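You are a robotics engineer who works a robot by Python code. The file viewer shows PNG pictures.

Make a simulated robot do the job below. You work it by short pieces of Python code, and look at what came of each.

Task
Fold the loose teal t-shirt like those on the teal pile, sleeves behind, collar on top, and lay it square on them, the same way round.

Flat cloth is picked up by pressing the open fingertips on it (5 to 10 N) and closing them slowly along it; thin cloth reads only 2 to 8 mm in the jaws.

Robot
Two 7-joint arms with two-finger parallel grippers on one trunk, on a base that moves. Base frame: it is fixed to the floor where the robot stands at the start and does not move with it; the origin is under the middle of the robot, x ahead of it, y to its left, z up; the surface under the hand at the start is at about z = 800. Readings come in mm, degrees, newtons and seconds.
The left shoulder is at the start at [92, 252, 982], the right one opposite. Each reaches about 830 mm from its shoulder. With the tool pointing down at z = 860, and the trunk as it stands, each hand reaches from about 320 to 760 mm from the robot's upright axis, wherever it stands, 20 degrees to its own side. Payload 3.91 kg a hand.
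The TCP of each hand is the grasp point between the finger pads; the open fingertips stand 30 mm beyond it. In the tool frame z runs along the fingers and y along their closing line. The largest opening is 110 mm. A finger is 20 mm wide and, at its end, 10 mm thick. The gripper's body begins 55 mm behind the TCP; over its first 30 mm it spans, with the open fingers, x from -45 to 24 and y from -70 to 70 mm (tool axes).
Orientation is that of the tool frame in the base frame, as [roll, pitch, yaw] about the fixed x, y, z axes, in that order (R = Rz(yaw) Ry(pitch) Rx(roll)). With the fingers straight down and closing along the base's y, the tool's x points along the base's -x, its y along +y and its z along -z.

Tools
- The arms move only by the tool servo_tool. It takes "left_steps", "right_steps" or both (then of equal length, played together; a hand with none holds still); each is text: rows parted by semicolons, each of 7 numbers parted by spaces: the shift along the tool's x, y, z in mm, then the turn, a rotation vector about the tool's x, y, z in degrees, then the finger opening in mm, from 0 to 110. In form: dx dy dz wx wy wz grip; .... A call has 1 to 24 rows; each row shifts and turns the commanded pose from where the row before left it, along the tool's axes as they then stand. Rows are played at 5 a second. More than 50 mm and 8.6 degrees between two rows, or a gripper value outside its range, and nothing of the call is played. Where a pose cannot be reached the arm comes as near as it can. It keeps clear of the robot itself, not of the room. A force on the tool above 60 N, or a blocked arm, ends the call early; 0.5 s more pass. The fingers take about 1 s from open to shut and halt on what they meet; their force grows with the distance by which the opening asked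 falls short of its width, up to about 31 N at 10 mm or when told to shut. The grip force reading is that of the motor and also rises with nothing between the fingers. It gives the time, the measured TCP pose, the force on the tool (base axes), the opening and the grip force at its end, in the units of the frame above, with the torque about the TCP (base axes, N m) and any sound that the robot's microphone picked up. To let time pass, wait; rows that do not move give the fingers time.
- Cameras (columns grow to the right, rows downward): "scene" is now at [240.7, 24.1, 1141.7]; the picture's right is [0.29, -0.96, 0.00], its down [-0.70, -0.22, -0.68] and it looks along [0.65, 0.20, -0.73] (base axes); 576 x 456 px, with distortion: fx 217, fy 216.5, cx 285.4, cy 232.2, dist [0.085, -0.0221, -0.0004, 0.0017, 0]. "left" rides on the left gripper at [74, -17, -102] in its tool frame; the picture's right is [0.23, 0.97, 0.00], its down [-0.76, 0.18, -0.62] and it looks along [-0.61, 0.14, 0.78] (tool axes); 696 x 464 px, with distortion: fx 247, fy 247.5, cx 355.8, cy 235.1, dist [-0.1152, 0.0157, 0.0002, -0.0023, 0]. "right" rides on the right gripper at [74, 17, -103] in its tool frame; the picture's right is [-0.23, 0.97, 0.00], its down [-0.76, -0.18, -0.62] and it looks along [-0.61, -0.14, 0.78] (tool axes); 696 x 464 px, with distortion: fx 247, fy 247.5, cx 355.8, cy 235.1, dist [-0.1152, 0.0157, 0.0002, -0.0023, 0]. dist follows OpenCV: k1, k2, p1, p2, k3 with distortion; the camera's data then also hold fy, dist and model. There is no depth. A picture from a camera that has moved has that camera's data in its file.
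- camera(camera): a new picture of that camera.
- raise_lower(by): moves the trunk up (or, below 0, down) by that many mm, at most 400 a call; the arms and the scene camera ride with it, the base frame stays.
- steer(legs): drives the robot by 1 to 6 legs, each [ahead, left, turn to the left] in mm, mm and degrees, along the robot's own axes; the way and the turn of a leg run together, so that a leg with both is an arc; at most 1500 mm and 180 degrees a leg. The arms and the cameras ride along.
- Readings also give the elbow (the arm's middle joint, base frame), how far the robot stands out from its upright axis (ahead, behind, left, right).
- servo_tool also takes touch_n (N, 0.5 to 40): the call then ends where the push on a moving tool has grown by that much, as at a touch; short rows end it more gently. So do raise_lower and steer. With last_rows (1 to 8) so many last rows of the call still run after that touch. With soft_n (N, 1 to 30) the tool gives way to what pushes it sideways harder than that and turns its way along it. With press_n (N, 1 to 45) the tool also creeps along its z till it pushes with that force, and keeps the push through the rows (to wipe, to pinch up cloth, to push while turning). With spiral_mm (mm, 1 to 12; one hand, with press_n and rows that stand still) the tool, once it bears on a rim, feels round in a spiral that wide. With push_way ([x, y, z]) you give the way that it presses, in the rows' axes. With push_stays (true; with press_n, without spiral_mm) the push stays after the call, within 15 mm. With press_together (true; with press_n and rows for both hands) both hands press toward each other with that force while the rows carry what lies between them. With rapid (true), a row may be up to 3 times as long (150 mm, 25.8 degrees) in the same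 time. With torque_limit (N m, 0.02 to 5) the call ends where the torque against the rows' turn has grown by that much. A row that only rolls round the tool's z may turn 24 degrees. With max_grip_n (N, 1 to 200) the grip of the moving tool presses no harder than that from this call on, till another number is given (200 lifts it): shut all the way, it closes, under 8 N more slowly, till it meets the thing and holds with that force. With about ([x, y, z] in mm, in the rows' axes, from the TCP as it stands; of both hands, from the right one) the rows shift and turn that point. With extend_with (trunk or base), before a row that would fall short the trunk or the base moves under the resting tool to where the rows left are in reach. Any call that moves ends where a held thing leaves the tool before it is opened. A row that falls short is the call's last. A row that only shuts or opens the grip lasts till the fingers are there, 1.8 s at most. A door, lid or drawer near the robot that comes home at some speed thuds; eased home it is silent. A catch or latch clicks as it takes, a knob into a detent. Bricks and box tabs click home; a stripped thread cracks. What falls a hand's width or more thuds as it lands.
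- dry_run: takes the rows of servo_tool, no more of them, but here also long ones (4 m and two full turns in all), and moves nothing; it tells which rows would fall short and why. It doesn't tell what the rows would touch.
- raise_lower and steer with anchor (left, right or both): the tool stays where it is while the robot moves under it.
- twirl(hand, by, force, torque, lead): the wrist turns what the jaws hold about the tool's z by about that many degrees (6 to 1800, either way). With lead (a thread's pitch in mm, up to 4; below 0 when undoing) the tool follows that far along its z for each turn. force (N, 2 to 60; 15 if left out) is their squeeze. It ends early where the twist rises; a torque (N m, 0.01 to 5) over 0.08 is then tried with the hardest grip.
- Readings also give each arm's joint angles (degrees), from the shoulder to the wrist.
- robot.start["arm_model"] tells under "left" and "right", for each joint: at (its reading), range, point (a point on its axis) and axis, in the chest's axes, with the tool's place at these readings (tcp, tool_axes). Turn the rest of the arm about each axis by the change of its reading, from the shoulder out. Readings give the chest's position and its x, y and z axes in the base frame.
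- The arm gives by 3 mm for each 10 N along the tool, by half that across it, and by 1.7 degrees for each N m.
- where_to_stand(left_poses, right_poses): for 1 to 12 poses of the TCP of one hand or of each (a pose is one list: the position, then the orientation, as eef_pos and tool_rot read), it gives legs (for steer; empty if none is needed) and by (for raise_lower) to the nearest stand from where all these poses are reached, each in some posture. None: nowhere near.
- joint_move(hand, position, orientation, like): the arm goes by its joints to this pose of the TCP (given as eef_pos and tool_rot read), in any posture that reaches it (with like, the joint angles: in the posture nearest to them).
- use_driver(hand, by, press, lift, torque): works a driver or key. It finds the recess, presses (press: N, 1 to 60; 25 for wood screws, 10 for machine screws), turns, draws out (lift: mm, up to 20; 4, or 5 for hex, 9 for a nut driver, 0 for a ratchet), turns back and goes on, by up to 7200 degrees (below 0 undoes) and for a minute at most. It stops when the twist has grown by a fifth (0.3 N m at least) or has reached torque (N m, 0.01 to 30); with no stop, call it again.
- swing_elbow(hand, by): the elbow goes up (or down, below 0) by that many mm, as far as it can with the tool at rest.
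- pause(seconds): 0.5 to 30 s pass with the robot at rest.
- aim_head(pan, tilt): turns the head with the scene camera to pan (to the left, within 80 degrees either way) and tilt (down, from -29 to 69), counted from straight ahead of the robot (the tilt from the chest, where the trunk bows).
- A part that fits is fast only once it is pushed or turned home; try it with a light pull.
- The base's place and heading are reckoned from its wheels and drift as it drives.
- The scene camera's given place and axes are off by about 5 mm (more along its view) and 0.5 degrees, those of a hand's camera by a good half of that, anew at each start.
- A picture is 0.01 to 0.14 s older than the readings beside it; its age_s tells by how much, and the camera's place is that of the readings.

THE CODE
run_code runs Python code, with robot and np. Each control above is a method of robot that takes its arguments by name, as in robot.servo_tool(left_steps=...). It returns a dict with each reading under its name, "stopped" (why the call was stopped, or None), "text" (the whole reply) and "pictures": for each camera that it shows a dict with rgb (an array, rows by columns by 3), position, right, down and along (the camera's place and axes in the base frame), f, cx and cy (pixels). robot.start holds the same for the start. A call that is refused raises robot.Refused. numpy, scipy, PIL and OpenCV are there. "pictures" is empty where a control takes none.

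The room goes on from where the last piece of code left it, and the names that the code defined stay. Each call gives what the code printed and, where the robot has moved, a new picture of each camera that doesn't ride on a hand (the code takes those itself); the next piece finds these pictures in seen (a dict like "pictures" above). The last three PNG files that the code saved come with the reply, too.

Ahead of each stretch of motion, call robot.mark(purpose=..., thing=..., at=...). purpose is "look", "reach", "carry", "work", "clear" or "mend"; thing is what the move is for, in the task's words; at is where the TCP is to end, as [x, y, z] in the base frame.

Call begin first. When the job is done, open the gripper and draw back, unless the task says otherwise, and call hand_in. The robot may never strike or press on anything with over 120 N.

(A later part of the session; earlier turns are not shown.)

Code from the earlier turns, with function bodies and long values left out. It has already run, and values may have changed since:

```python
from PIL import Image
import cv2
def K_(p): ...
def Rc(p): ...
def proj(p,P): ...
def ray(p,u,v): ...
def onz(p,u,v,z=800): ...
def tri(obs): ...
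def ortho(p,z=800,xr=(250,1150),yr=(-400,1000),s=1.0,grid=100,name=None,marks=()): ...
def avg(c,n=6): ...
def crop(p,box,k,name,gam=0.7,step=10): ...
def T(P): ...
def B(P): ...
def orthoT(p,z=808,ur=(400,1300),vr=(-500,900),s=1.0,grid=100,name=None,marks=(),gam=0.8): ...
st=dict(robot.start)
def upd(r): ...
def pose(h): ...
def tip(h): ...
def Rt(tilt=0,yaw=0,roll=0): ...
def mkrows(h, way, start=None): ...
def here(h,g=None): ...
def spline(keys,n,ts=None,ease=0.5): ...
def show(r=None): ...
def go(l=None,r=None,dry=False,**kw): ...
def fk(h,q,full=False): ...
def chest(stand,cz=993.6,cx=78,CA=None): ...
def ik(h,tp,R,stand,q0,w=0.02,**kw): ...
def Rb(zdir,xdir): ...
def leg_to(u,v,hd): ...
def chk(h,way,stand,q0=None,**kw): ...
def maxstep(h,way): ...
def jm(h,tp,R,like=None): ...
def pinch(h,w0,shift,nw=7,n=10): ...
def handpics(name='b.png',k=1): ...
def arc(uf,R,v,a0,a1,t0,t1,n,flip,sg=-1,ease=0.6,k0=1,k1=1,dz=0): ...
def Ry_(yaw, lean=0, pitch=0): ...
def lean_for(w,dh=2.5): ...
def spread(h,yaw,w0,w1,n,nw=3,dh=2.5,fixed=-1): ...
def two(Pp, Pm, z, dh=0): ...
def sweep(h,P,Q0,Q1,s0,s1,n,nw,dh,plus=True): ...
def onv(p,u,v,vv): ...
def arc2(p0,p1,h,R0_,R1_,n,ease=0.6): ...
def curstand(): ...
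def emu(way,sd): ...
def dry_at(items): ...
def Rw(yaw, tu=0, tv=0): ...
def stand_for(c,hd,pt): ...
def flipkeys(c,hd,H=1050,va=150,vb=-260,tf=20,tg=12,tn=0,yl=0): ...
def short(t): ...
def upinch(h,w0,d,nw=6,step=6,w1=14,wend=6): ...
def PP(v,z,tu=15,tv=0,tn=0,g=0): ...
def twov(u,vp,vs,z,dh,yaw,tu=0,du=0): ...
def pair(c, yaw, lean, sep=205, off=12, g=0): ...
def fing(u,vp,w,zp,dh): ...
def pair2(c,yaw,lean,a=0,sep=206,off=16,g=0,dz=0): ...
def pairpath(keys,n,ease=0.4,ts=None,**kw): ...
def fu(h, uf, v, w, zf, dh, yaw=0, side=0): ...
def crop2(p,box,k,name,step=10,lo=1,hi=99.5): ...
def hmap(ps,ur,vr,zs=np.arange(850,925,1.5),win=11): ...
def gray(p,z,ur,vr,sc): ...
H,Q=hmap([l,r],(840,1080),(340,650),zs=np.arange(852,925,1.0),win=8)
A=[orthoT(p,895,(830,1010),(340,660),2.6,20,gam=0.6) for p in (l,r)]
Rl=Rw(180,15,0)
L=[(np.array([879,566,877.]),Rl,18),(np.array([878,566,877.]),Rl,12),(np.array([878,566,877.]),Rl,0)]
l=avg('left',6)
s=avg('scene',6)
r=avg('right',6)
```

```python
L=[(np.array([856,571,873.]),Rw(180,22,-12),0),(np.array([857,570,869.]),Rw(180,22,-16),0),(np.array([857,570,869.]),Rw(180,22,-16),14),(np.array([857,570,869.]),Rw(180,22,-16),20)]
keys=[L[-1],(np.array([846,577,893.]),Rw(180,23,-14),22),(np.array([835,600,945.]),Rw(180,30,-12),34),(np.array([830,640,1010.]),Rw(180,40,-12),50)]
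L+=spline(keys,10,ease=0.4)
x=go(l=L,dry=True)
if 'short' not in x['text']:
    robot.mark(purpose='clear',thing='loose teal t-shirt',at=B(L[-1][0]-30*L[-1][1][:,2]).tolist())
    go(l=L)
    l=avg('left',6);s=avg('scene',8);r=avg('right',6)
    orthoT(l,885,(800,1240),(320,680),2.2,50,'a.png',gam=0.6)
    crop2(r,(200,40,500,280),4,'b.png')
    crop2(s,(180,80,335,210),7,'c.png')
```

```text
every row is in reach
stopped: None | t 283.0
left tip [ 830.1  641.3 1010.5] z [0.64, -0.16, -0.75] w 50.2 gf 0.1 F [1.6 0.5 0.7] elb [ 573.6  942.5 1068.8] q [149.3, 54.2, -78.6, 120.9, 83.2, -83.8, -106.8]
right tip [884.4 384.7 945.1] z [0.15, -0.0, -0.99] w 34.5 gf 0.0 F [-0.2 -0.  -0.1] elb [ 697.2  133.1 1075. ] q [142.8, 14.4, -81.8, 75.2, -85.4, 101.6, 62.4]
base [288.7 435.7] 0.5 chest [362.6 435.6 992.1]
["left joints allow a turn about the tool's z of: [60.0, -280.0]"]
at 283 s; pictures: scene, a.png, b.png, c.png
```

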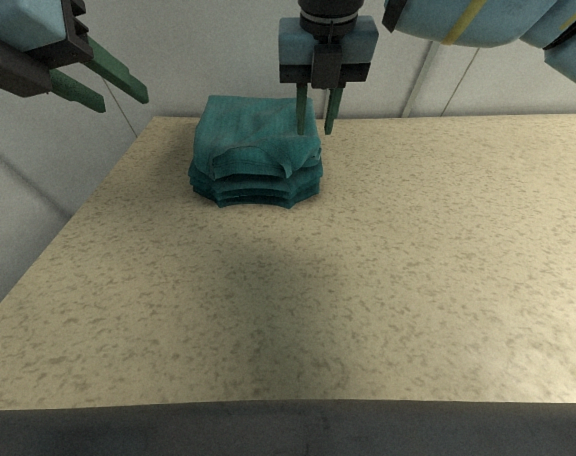

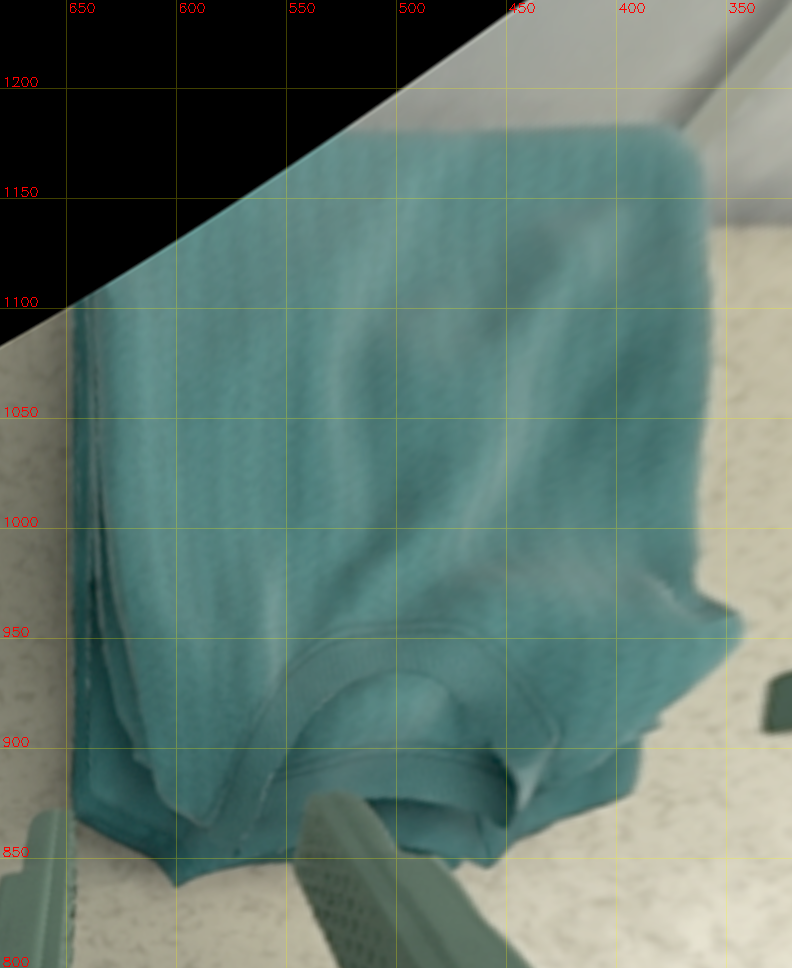

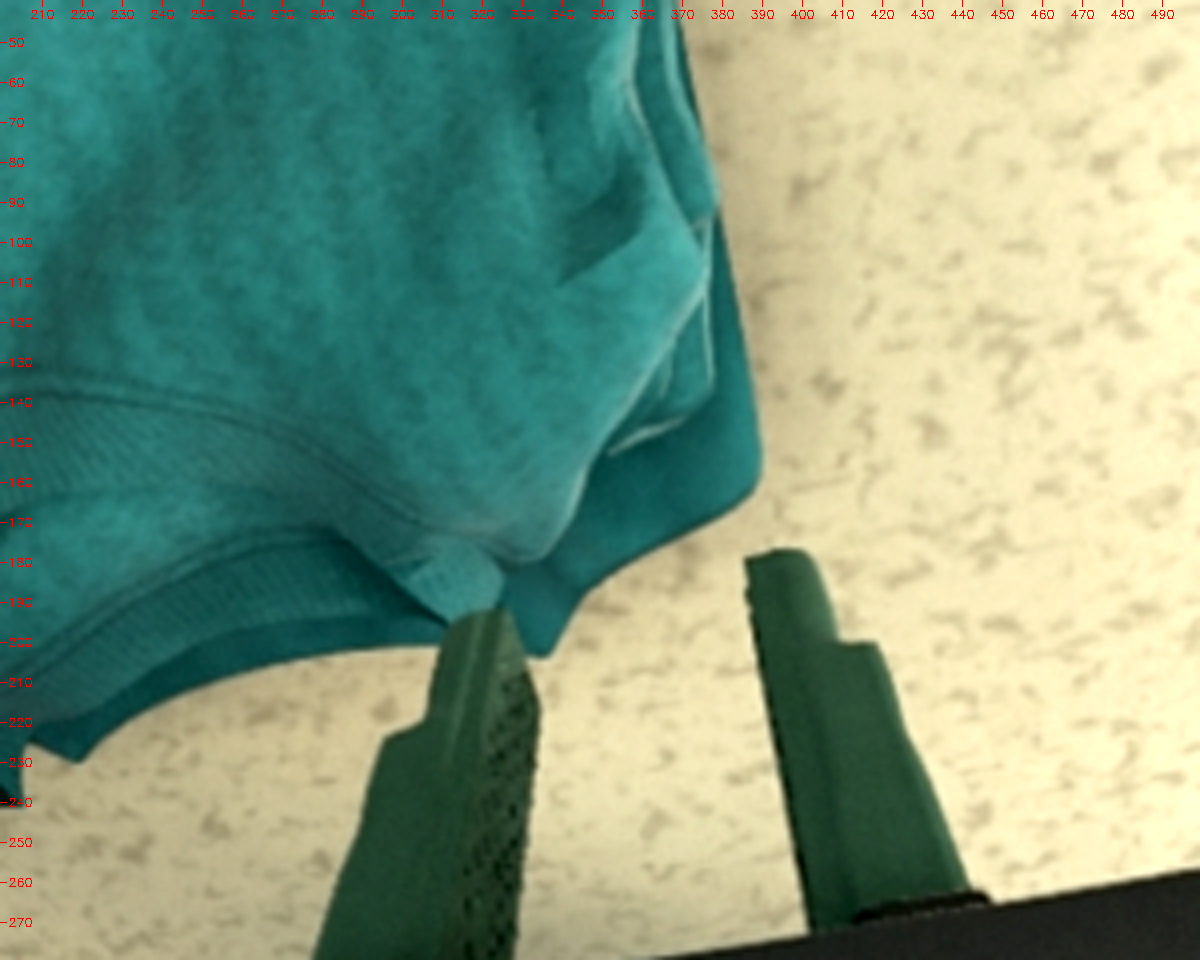

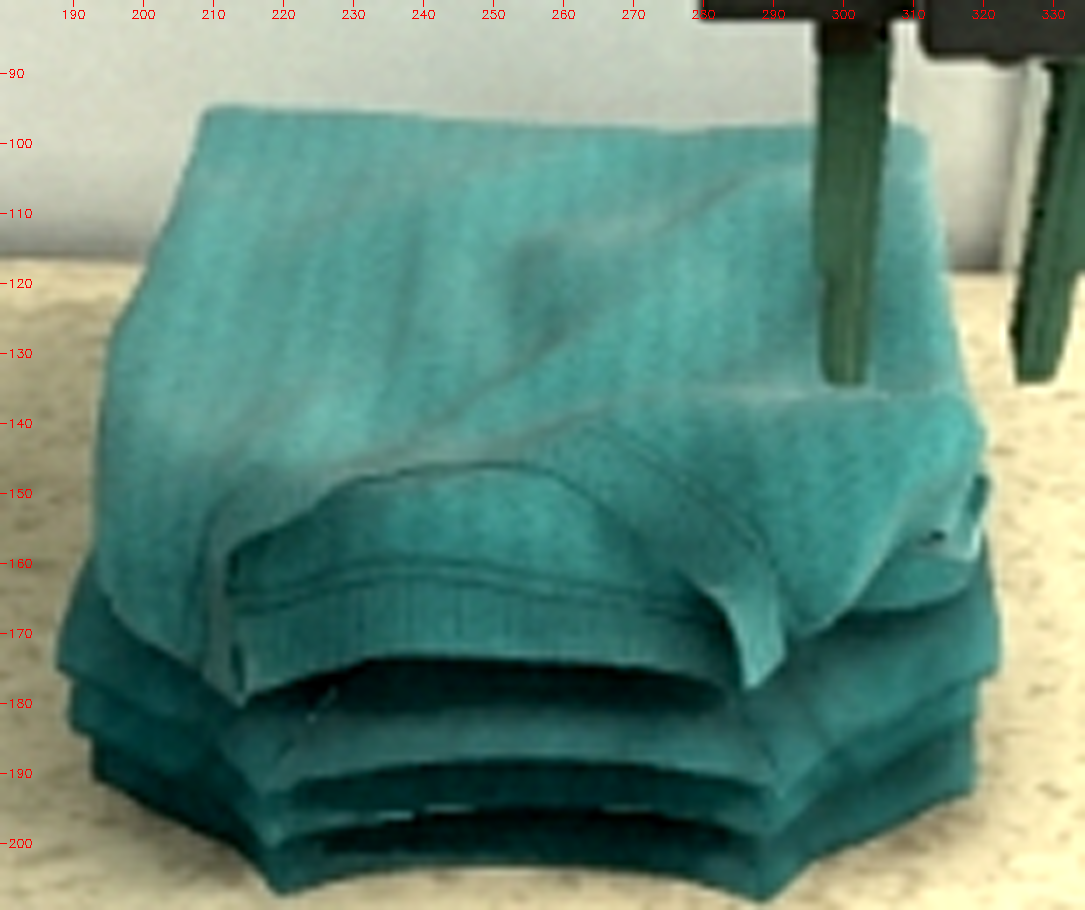

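```python
r=avg('right',14);s=avg('scene',16);l=avg('left',8)
crop2(r,(325,75,395,170),12,'a.png',5)
crop2(s,(290,132,326,172),24,'b.png',step=5)
for nm,o in [('foot corner',[(r,364.5,138.5),(s,315,156.5)]),('roll outer',[(r,375,105),(s,320,142)]),('L tip',[(r,201,242),(s,214,180)])]:
    X,e=tri(o);print(nm,T(X).round(0),np.round(e,1))
print(T(r['position']),T(onz(r,364.5,138.5,885)).round(1),T(onz(r,376.5,137,880)).round(1),T(onz(r,375,105,903)).round(1))
```

```text
foot corner [908. 379. 887.] [4.3 4.3]
roll outer [931. 368. 904.] [5.8 5.8]
L tip [846. 569. 878.] [1.1 1.1]
[ 937.2  367.6 1087.2] [907.1 374.9 885. ] [905.4 365.4 880. ] [930.  362.5 903. ]
at 283 s; pictures: a.png, b.png
```

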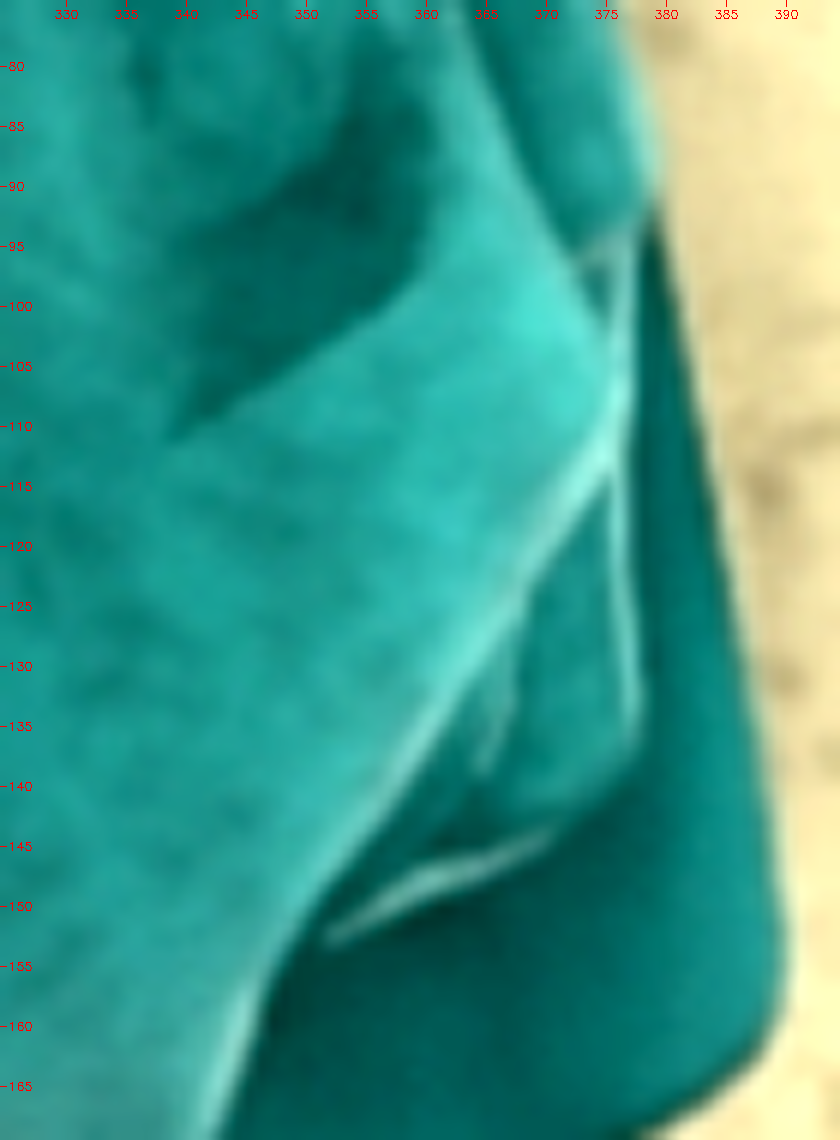

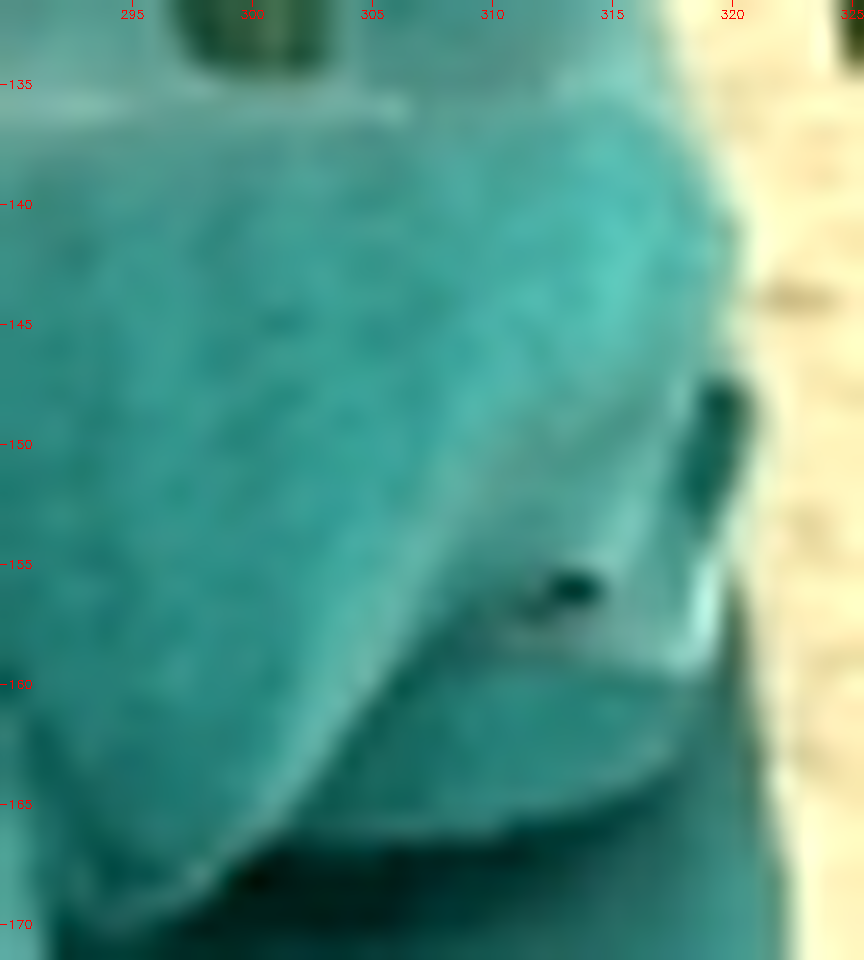

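```python
Rr=Rw(180,15,0)
keys=[here('right',34),(np.array([897,378,920.]),Rw(180,12,0),28),(np.array([906,376,897.]),Rr,26),(np.array([910,376,884.5]),Rr,26)]
R_=spline(keys,8,ease=0.4)+[(np.array([910,376,884.5]),Rr,16)]
robot.mark(purpose='mend',thing='shoulder of the loose teal t-shirt',at=B((902,376,913)).tolist())
go(r=R_)
x=upd(robot.servo_tool(right_steps='0 0 0 0 0 0 0')); show(x)
r=avg('right',6);s=avg('scene',6)
crop2(r,(280,90,440,250),6,'a.png')
crop2(s,(260,110,345,190),10,'c.png')
```

```text
stopped: None | t 285.4
left tip [ 830.1  641.1 1010. ] z [0.64, -0.16, -0.75] w 50.2 gf 0.1 F [1.6 0.5 0.4] elb [ 573.6  942.5 1068.8] q [149.2, 54.1, -78.6, 120.9, 83.2, -83.8, -106.8]
right tip [909.9 376.3 884.8] z [0.25, 0.0, -0.97] w 15.5 gf 0.1 F [-0.3  0.2  0.1] elb [ 700.8  113.9 1043.1] q [137.6, 17.8, -85.4, 81.5, -94.2, 92.9, 64.0]
base [288.7 435.7] 0.5 chest [362.7 435.7 992.1]
["right joints allow a turn about the tool's z of: [110.0, -230.0]"]
stopped: None | t 286.2
left tip [ 830.1  641.1 1010. ] z [0.64, -0.16, -0.75] w 50.2 gf 0.1 F [1.6 0.5 0.4] elb [ 573.6  942.5 1068.8] q [149.2, 54.1, -78.6, 120.9, 83.2, -83.8, -106.8]
right tip [909.9 376.4 885. ] z [0.25, 0.0, -0.97] w 2.0 gf 31.4 F [-0.3 -0.1  0.1] elb [ 700.8  113.9 1043.1] q [137.6, 17.8, -85.3, 81.5, -94.2, 92.9, 64.0]
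base [288.7 435.7] 0.5 chest [362.7 435.6 992.1]
["right joints allow a turn about the tool's z of: [110.0, -230.0]"]
at 287 s; pictures: scene, a.png, c.png
```

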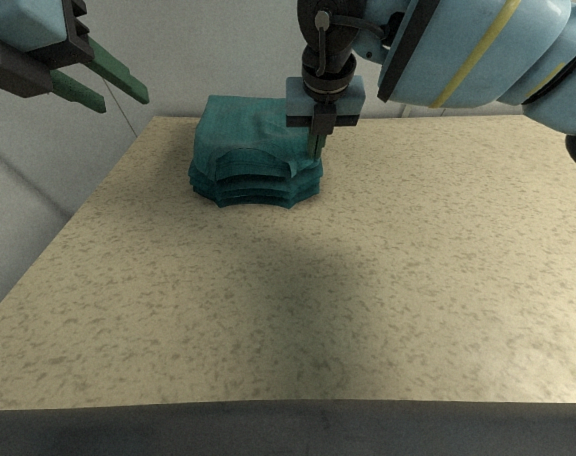

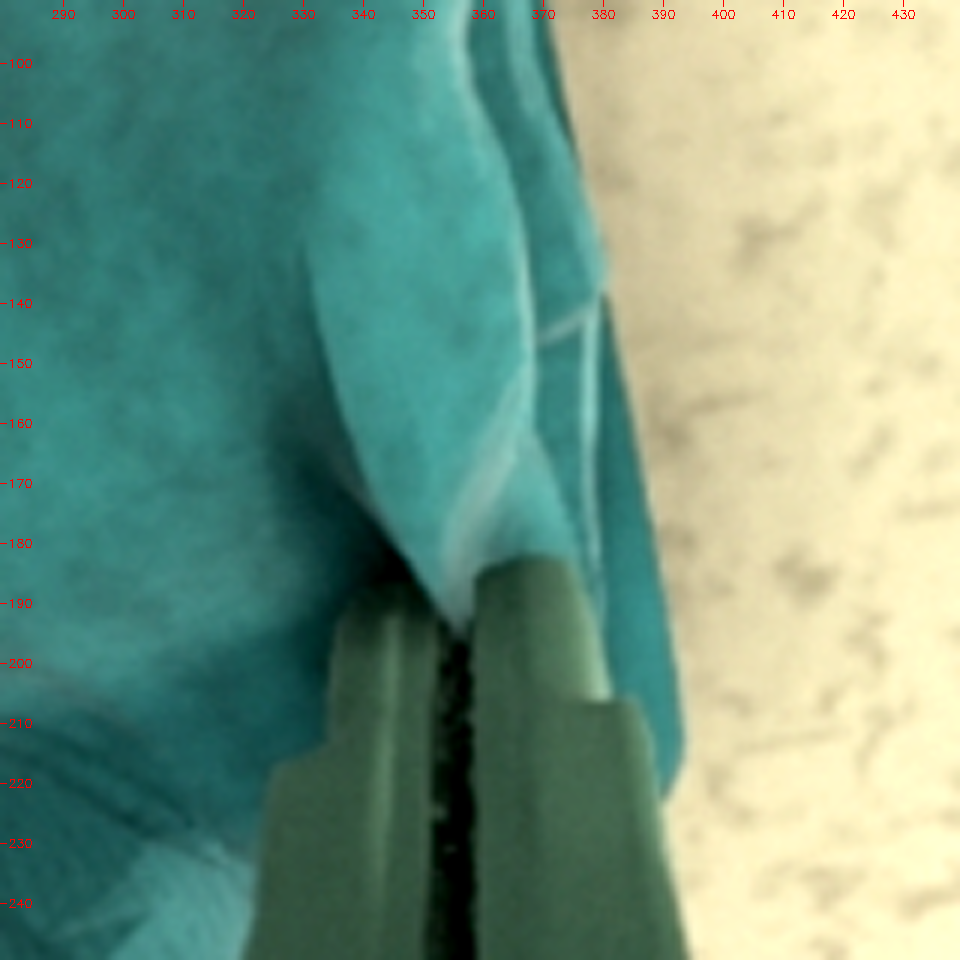

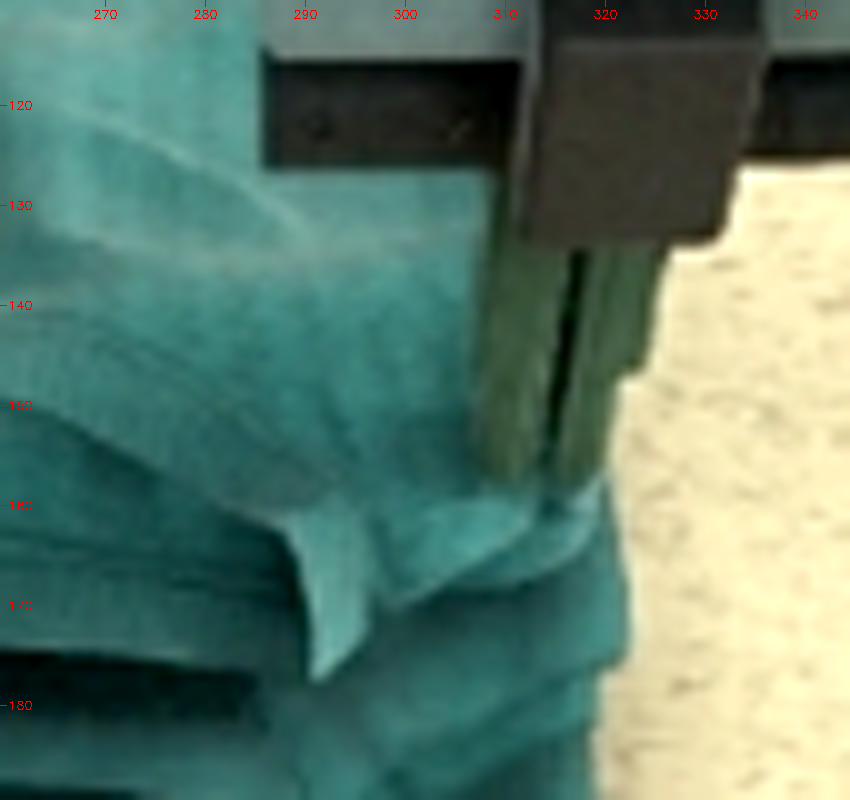

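```python
keys=[here('right',0),(np.array([903,375.5,892.]),Rw(180,18,0),0),(np.array([893,374.5,892.]),Rw(180,22,2),0),(np.array([887,374,886.]),Rw(180,25,4),0)]
robot.mark(purpose='mend',thing='shoulder of the loose teal t-shirt',at=B((874,372,913)).tolist())
go(r=spline(keys,7,ease=0.4))
r=avg('right',6);s=avg('scene',6);l=avg('left',6)
crop2(r,(220,40,460,260),4,'a.png')
crop2(s,(180,80,345,210),7,'c.png')
orthoT(l,885,(800,1240),(320,680),2.2,50,'b.png',gam=0.6)
```

```text
stopped: None | t 288.3
left tip [ 830.2  640.9 1010.2] z [0.64, -0.16, -0.75] w 50.2 gf 0.1 F [1.2 1.  0.5] elb [ 574.5  942.2 1068. ] q [149.4, 54.1, -78.5, 120.8, 83.4, -83.9, -106.9]
right tip [887.6 373.5 885.7] z [0.43, 0.07, -0.9] w 2.0 gf 30.7 F [0.2 0.4 0. ] elb [ 689.1   71.7 1043.1] q [138.4, 25.3, -86.5, 99.3, -101.5, 86.1, 75.5]
base [288.8 435.7] 0.5 chest [362.7 435.7 990.6]
["right joints allow a turn about the tool's z of: [110.0, -240.0]"]
at 289 s; pictures: scene, a.png, c.png, b.png
```

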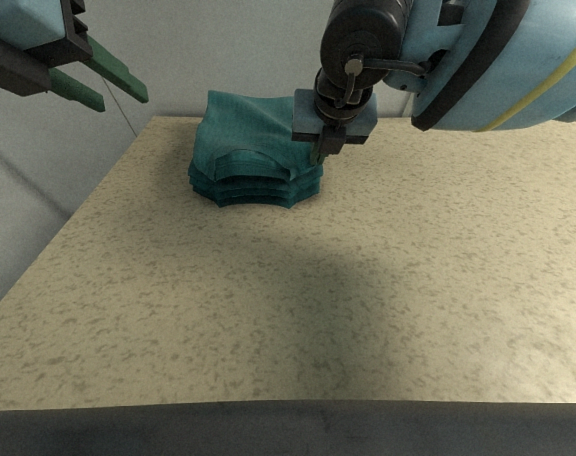

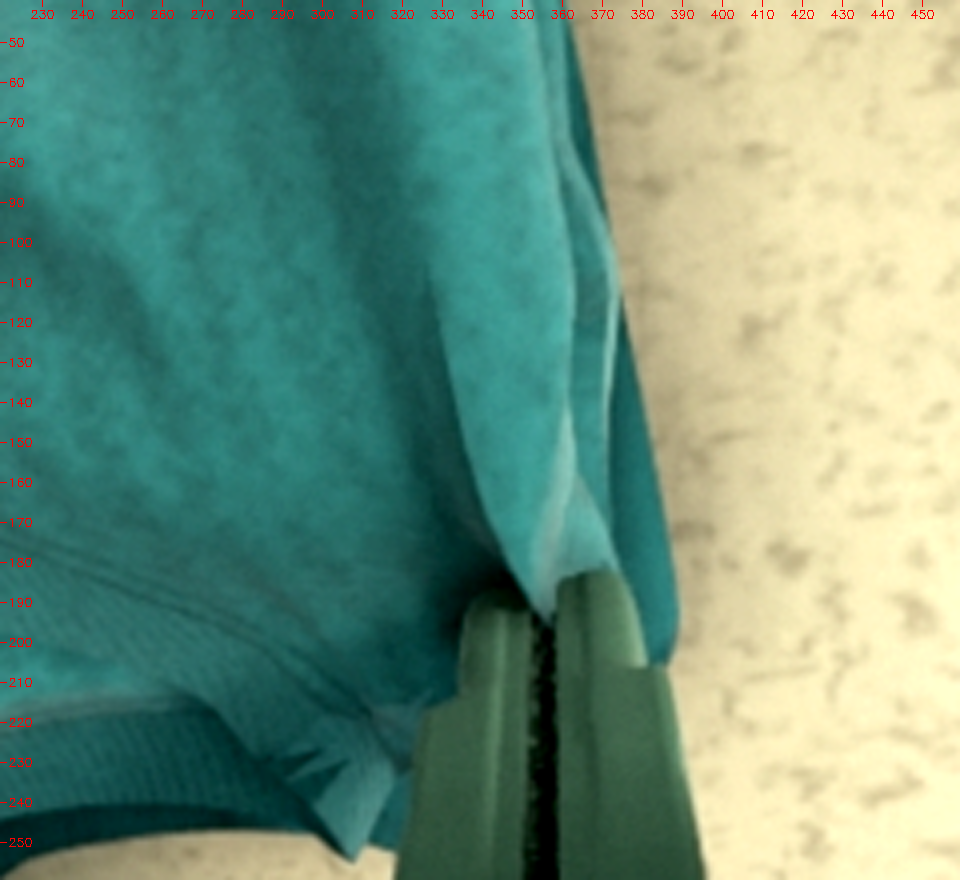

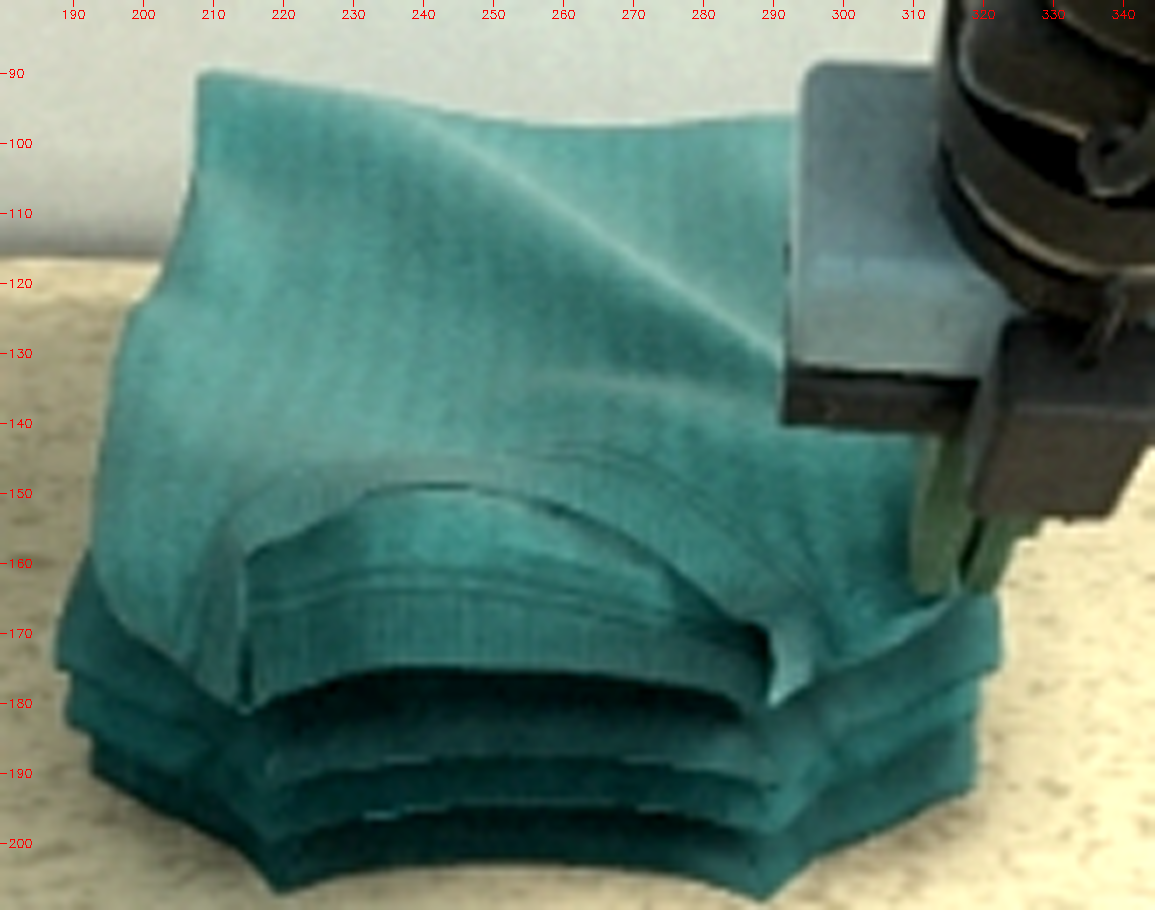

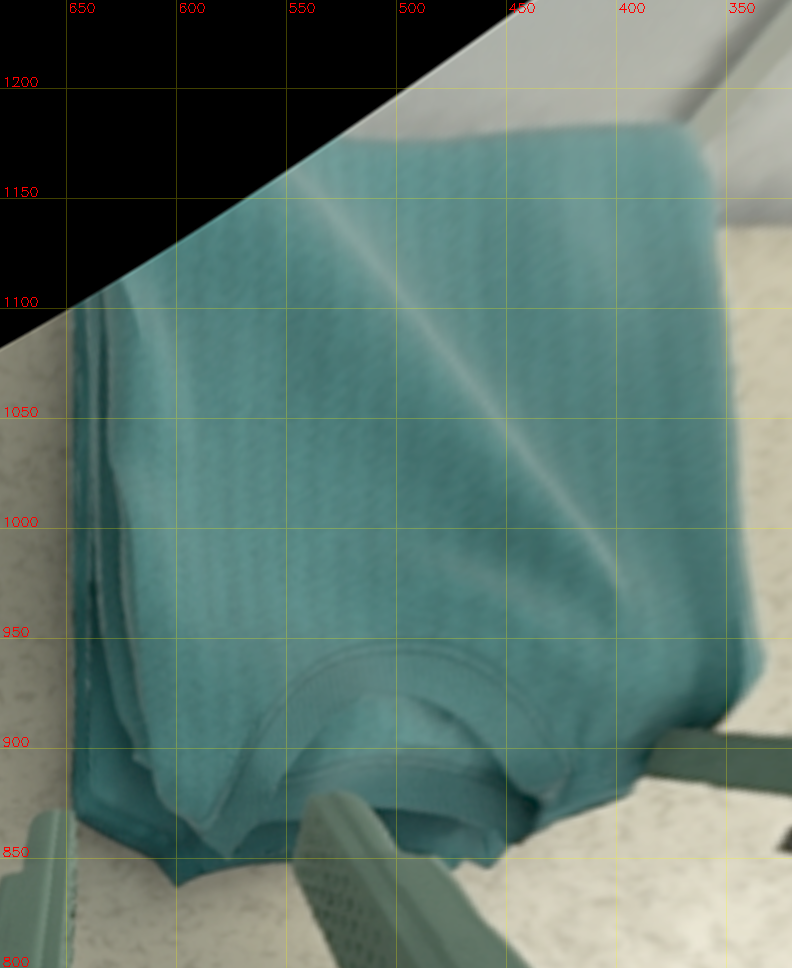

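```python
R_=[(np.array([891,375,884.5]),Rw(180,24,7),0),(np.array([893,376,883.]),Rw(180,23,10),0),(np.array([893,376,883.]),Rw(180,23,10),14),(np.array([893,376,883.]),Rw(180,23,10),18)]
keys=[R_[-1],(np.array([882,371,908.]),Rw(180,25,10),20),(np.array([868,350,955.]),Rw(180,34,10),34),(np.array([860,320,1015.]),Rw(180,48,12),50)]
R_+=spline(keys,10,ease=0.4)
x=go(r=R_,dry=True)
if 'short' not in x['text']:
    robot.mark(purpose='clear',thing='loose teal t-shirt',at=B(R_[-1][0]-30*R_[-1][1][:,2]).tolist())
    go(r=R_)
    l=avg('left',6);s=avg('scene',8);r=avg('right',6)
    A=[orthoT(p,885,(800,1240),(320,680),2.0,50,gam=0.6) for p in (l,r)]
    Image.fromarray(np.hstack(A)).save('a.png')
    crop2(s,(180,80,335,210),7,'c.png')
```

```text
every row is in reach
stopped: None | t 300.0
left tip [ 830.2  641.2 1010. ] z [0.64, -0.16, -0.75] w 50.2 gf 0.1 F [1.5 0.6 0.6] elb [ 573.6  942.5 1069. ] q [149.3, 54.1, -78.6, 120.9, 83.3, -83.8, -106.8]
right tip [ 860.1  320.8 1015.3] z [0.74, 0.13, -0.66] w 50.0 gf 0.0 F [ 0.  -0.3  0.1] elb [ 640.6   -1.4 1080.2] q [146.9, 39.2, -78.8, 118.5, -110.8, 86.7, 85.4]
base [288.7 435.7] 0.5 chest [362.8 436.  991.5]
["right joints allow a turn about the tool's z of: [90.0, -260.0]"]
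at 300 s; pictures: scene, a.png, c.png
```

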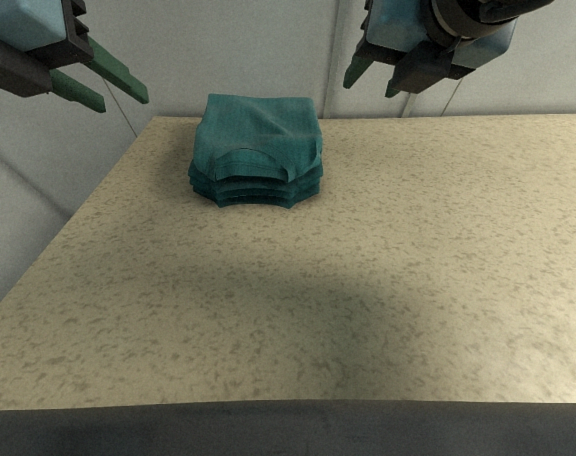

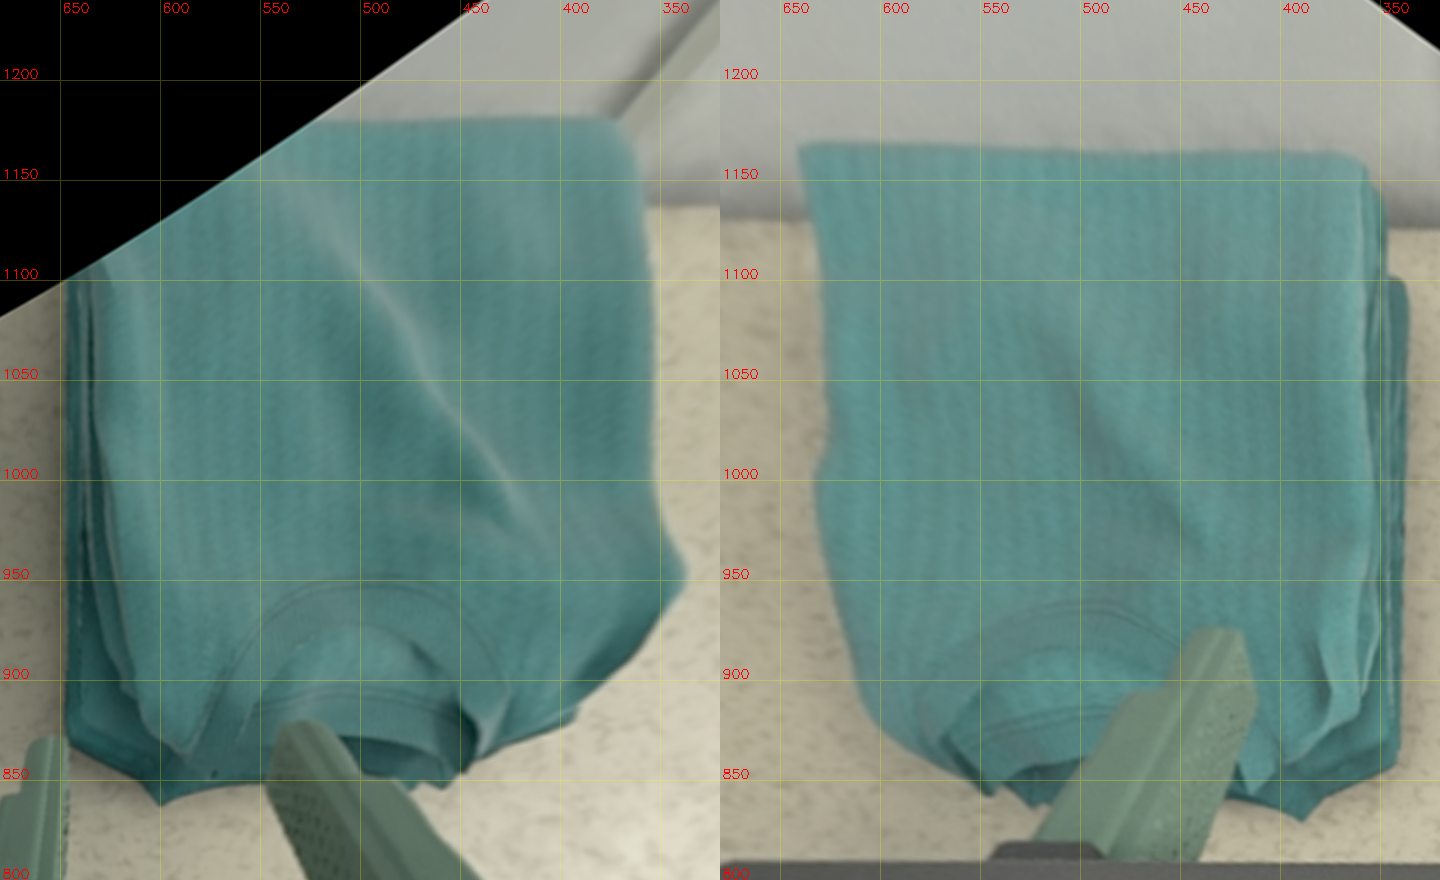

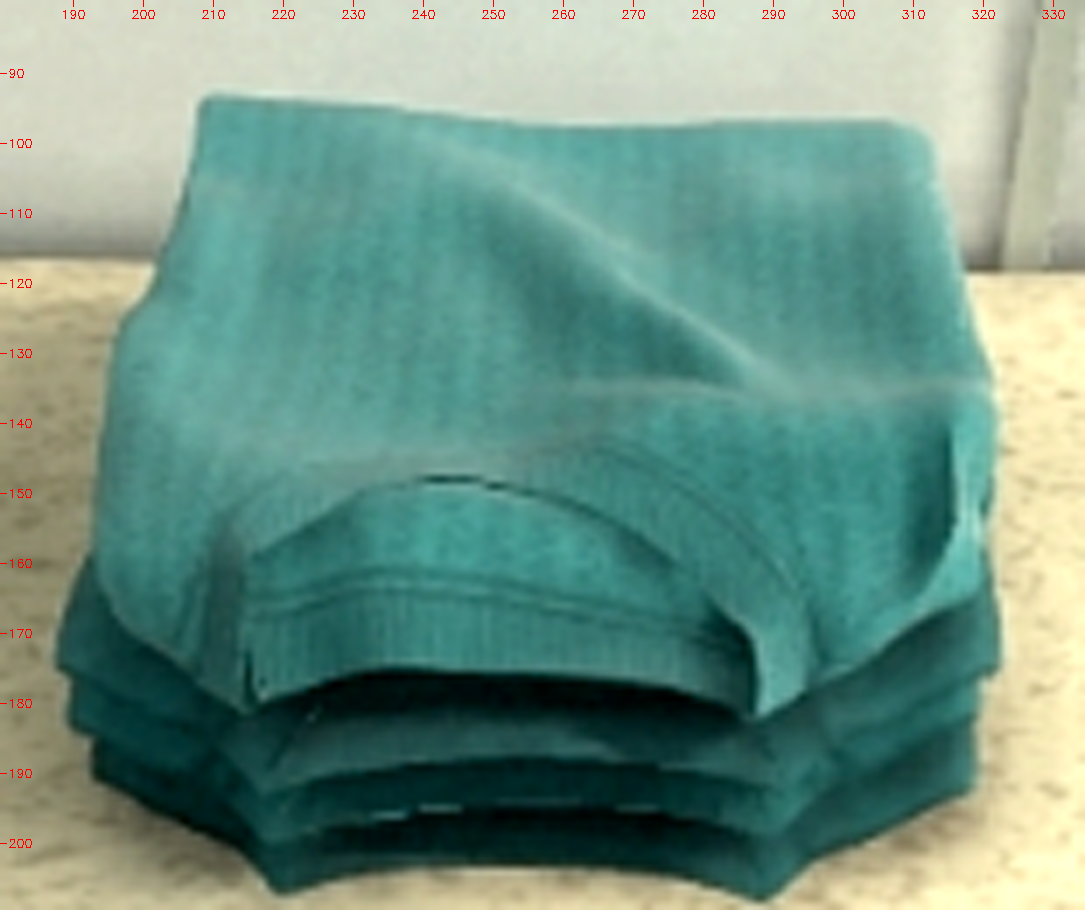

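```python
x=upd(robot.pause(seconds=1.5)); print([t for t in x['text'].split('\n') if 'sound' in t.lower()])
l=avg('left',8);r=avg('right',8);s3=avg('scene',8)
print('change',np.abs(s3['rgb'][85:210,180:330].astype(float)-s['rgb'][85:210,180:330]).mean())
im=np.hstack([l['rgb'],r['rgb']]); Image.fromarray(((im/255.)**.7*255).astype(np.uint8)).save('a.png')
crop2(r,(130,0,450,260),4,'b.png',20)
crop2(l,(290,0,610,260),4,'c.png',20)
```

```text
[]
change 1.0543644444444444
at 302 s; pictures: scene, a.png, b.png, c.png
```

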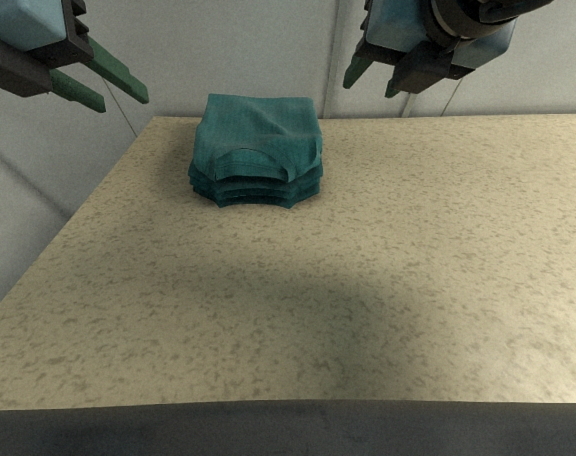

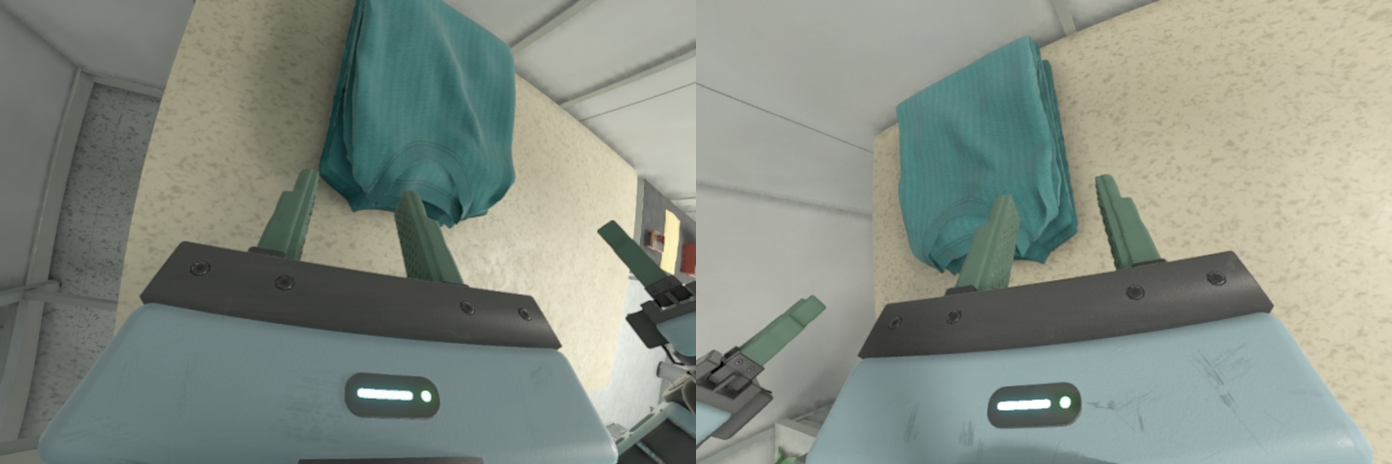

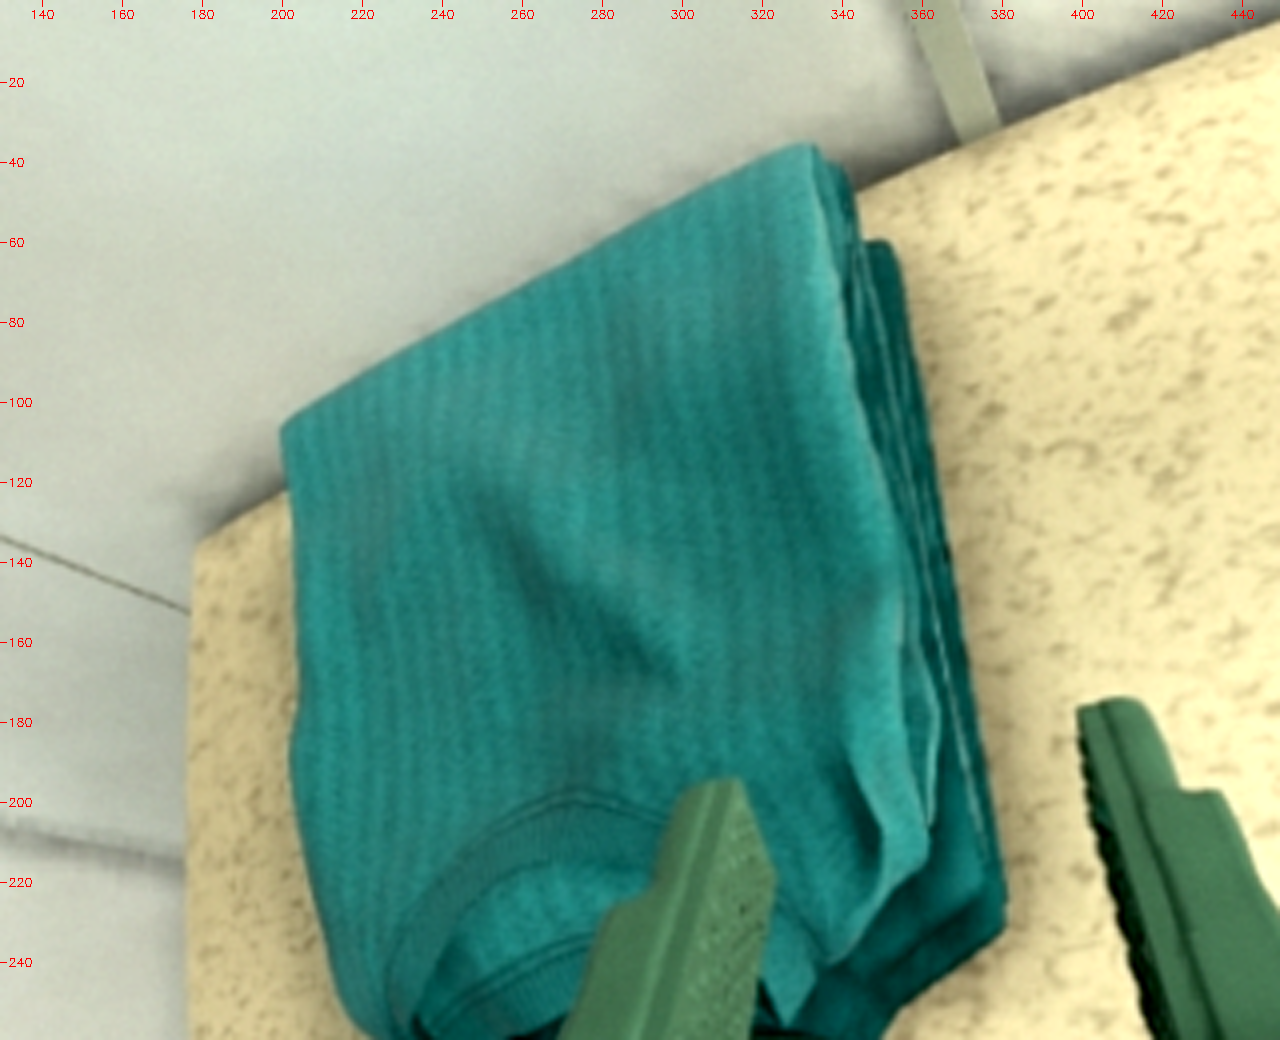

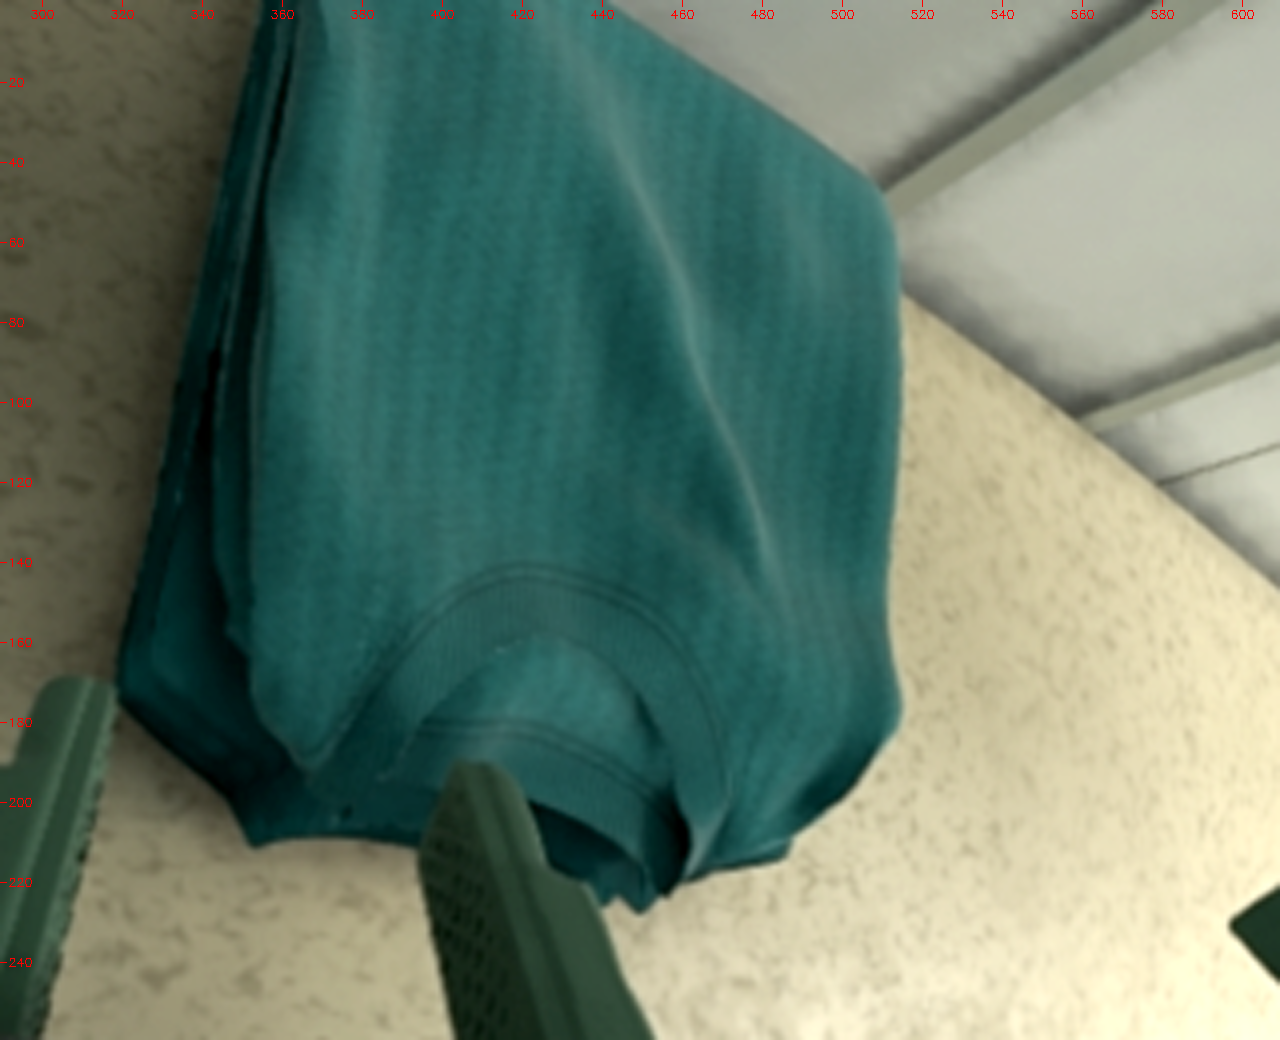

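```python
for nm,o in [('far L',[(r,200,106),(s3,208.5,93.3)]),('far R',[(r,330,36),(s3,310.5,97.3),(l,508,46)]),('R tip',[(r,327,255),(s3,287.5,182),(l,461,219)]),('L tip',[(l,376,203),(s3,214.5,181.5)]),('R side',[(r,354,150),(l,514.5,176),(s3,321,136)])]:
    X,e=tri(o);print(nm,T(X).round(0),np.round(e,1))
```

```text
far L [1166.  640.  892.] [6. 6.]
far R [1184.  372.  878.] [10.5  7.3  3.6]
R tip [856. 430. 867.] [11.1  7.1 10.1]
L tip [853. 570. 871.] [3.3 3.3]
R side [952. 360. 901.] [ 8.8  6.3 10.2]
at 302 s; pictures: none, as the robot has not moved
```

Request:
hand_in()

```text
Handed in.
```

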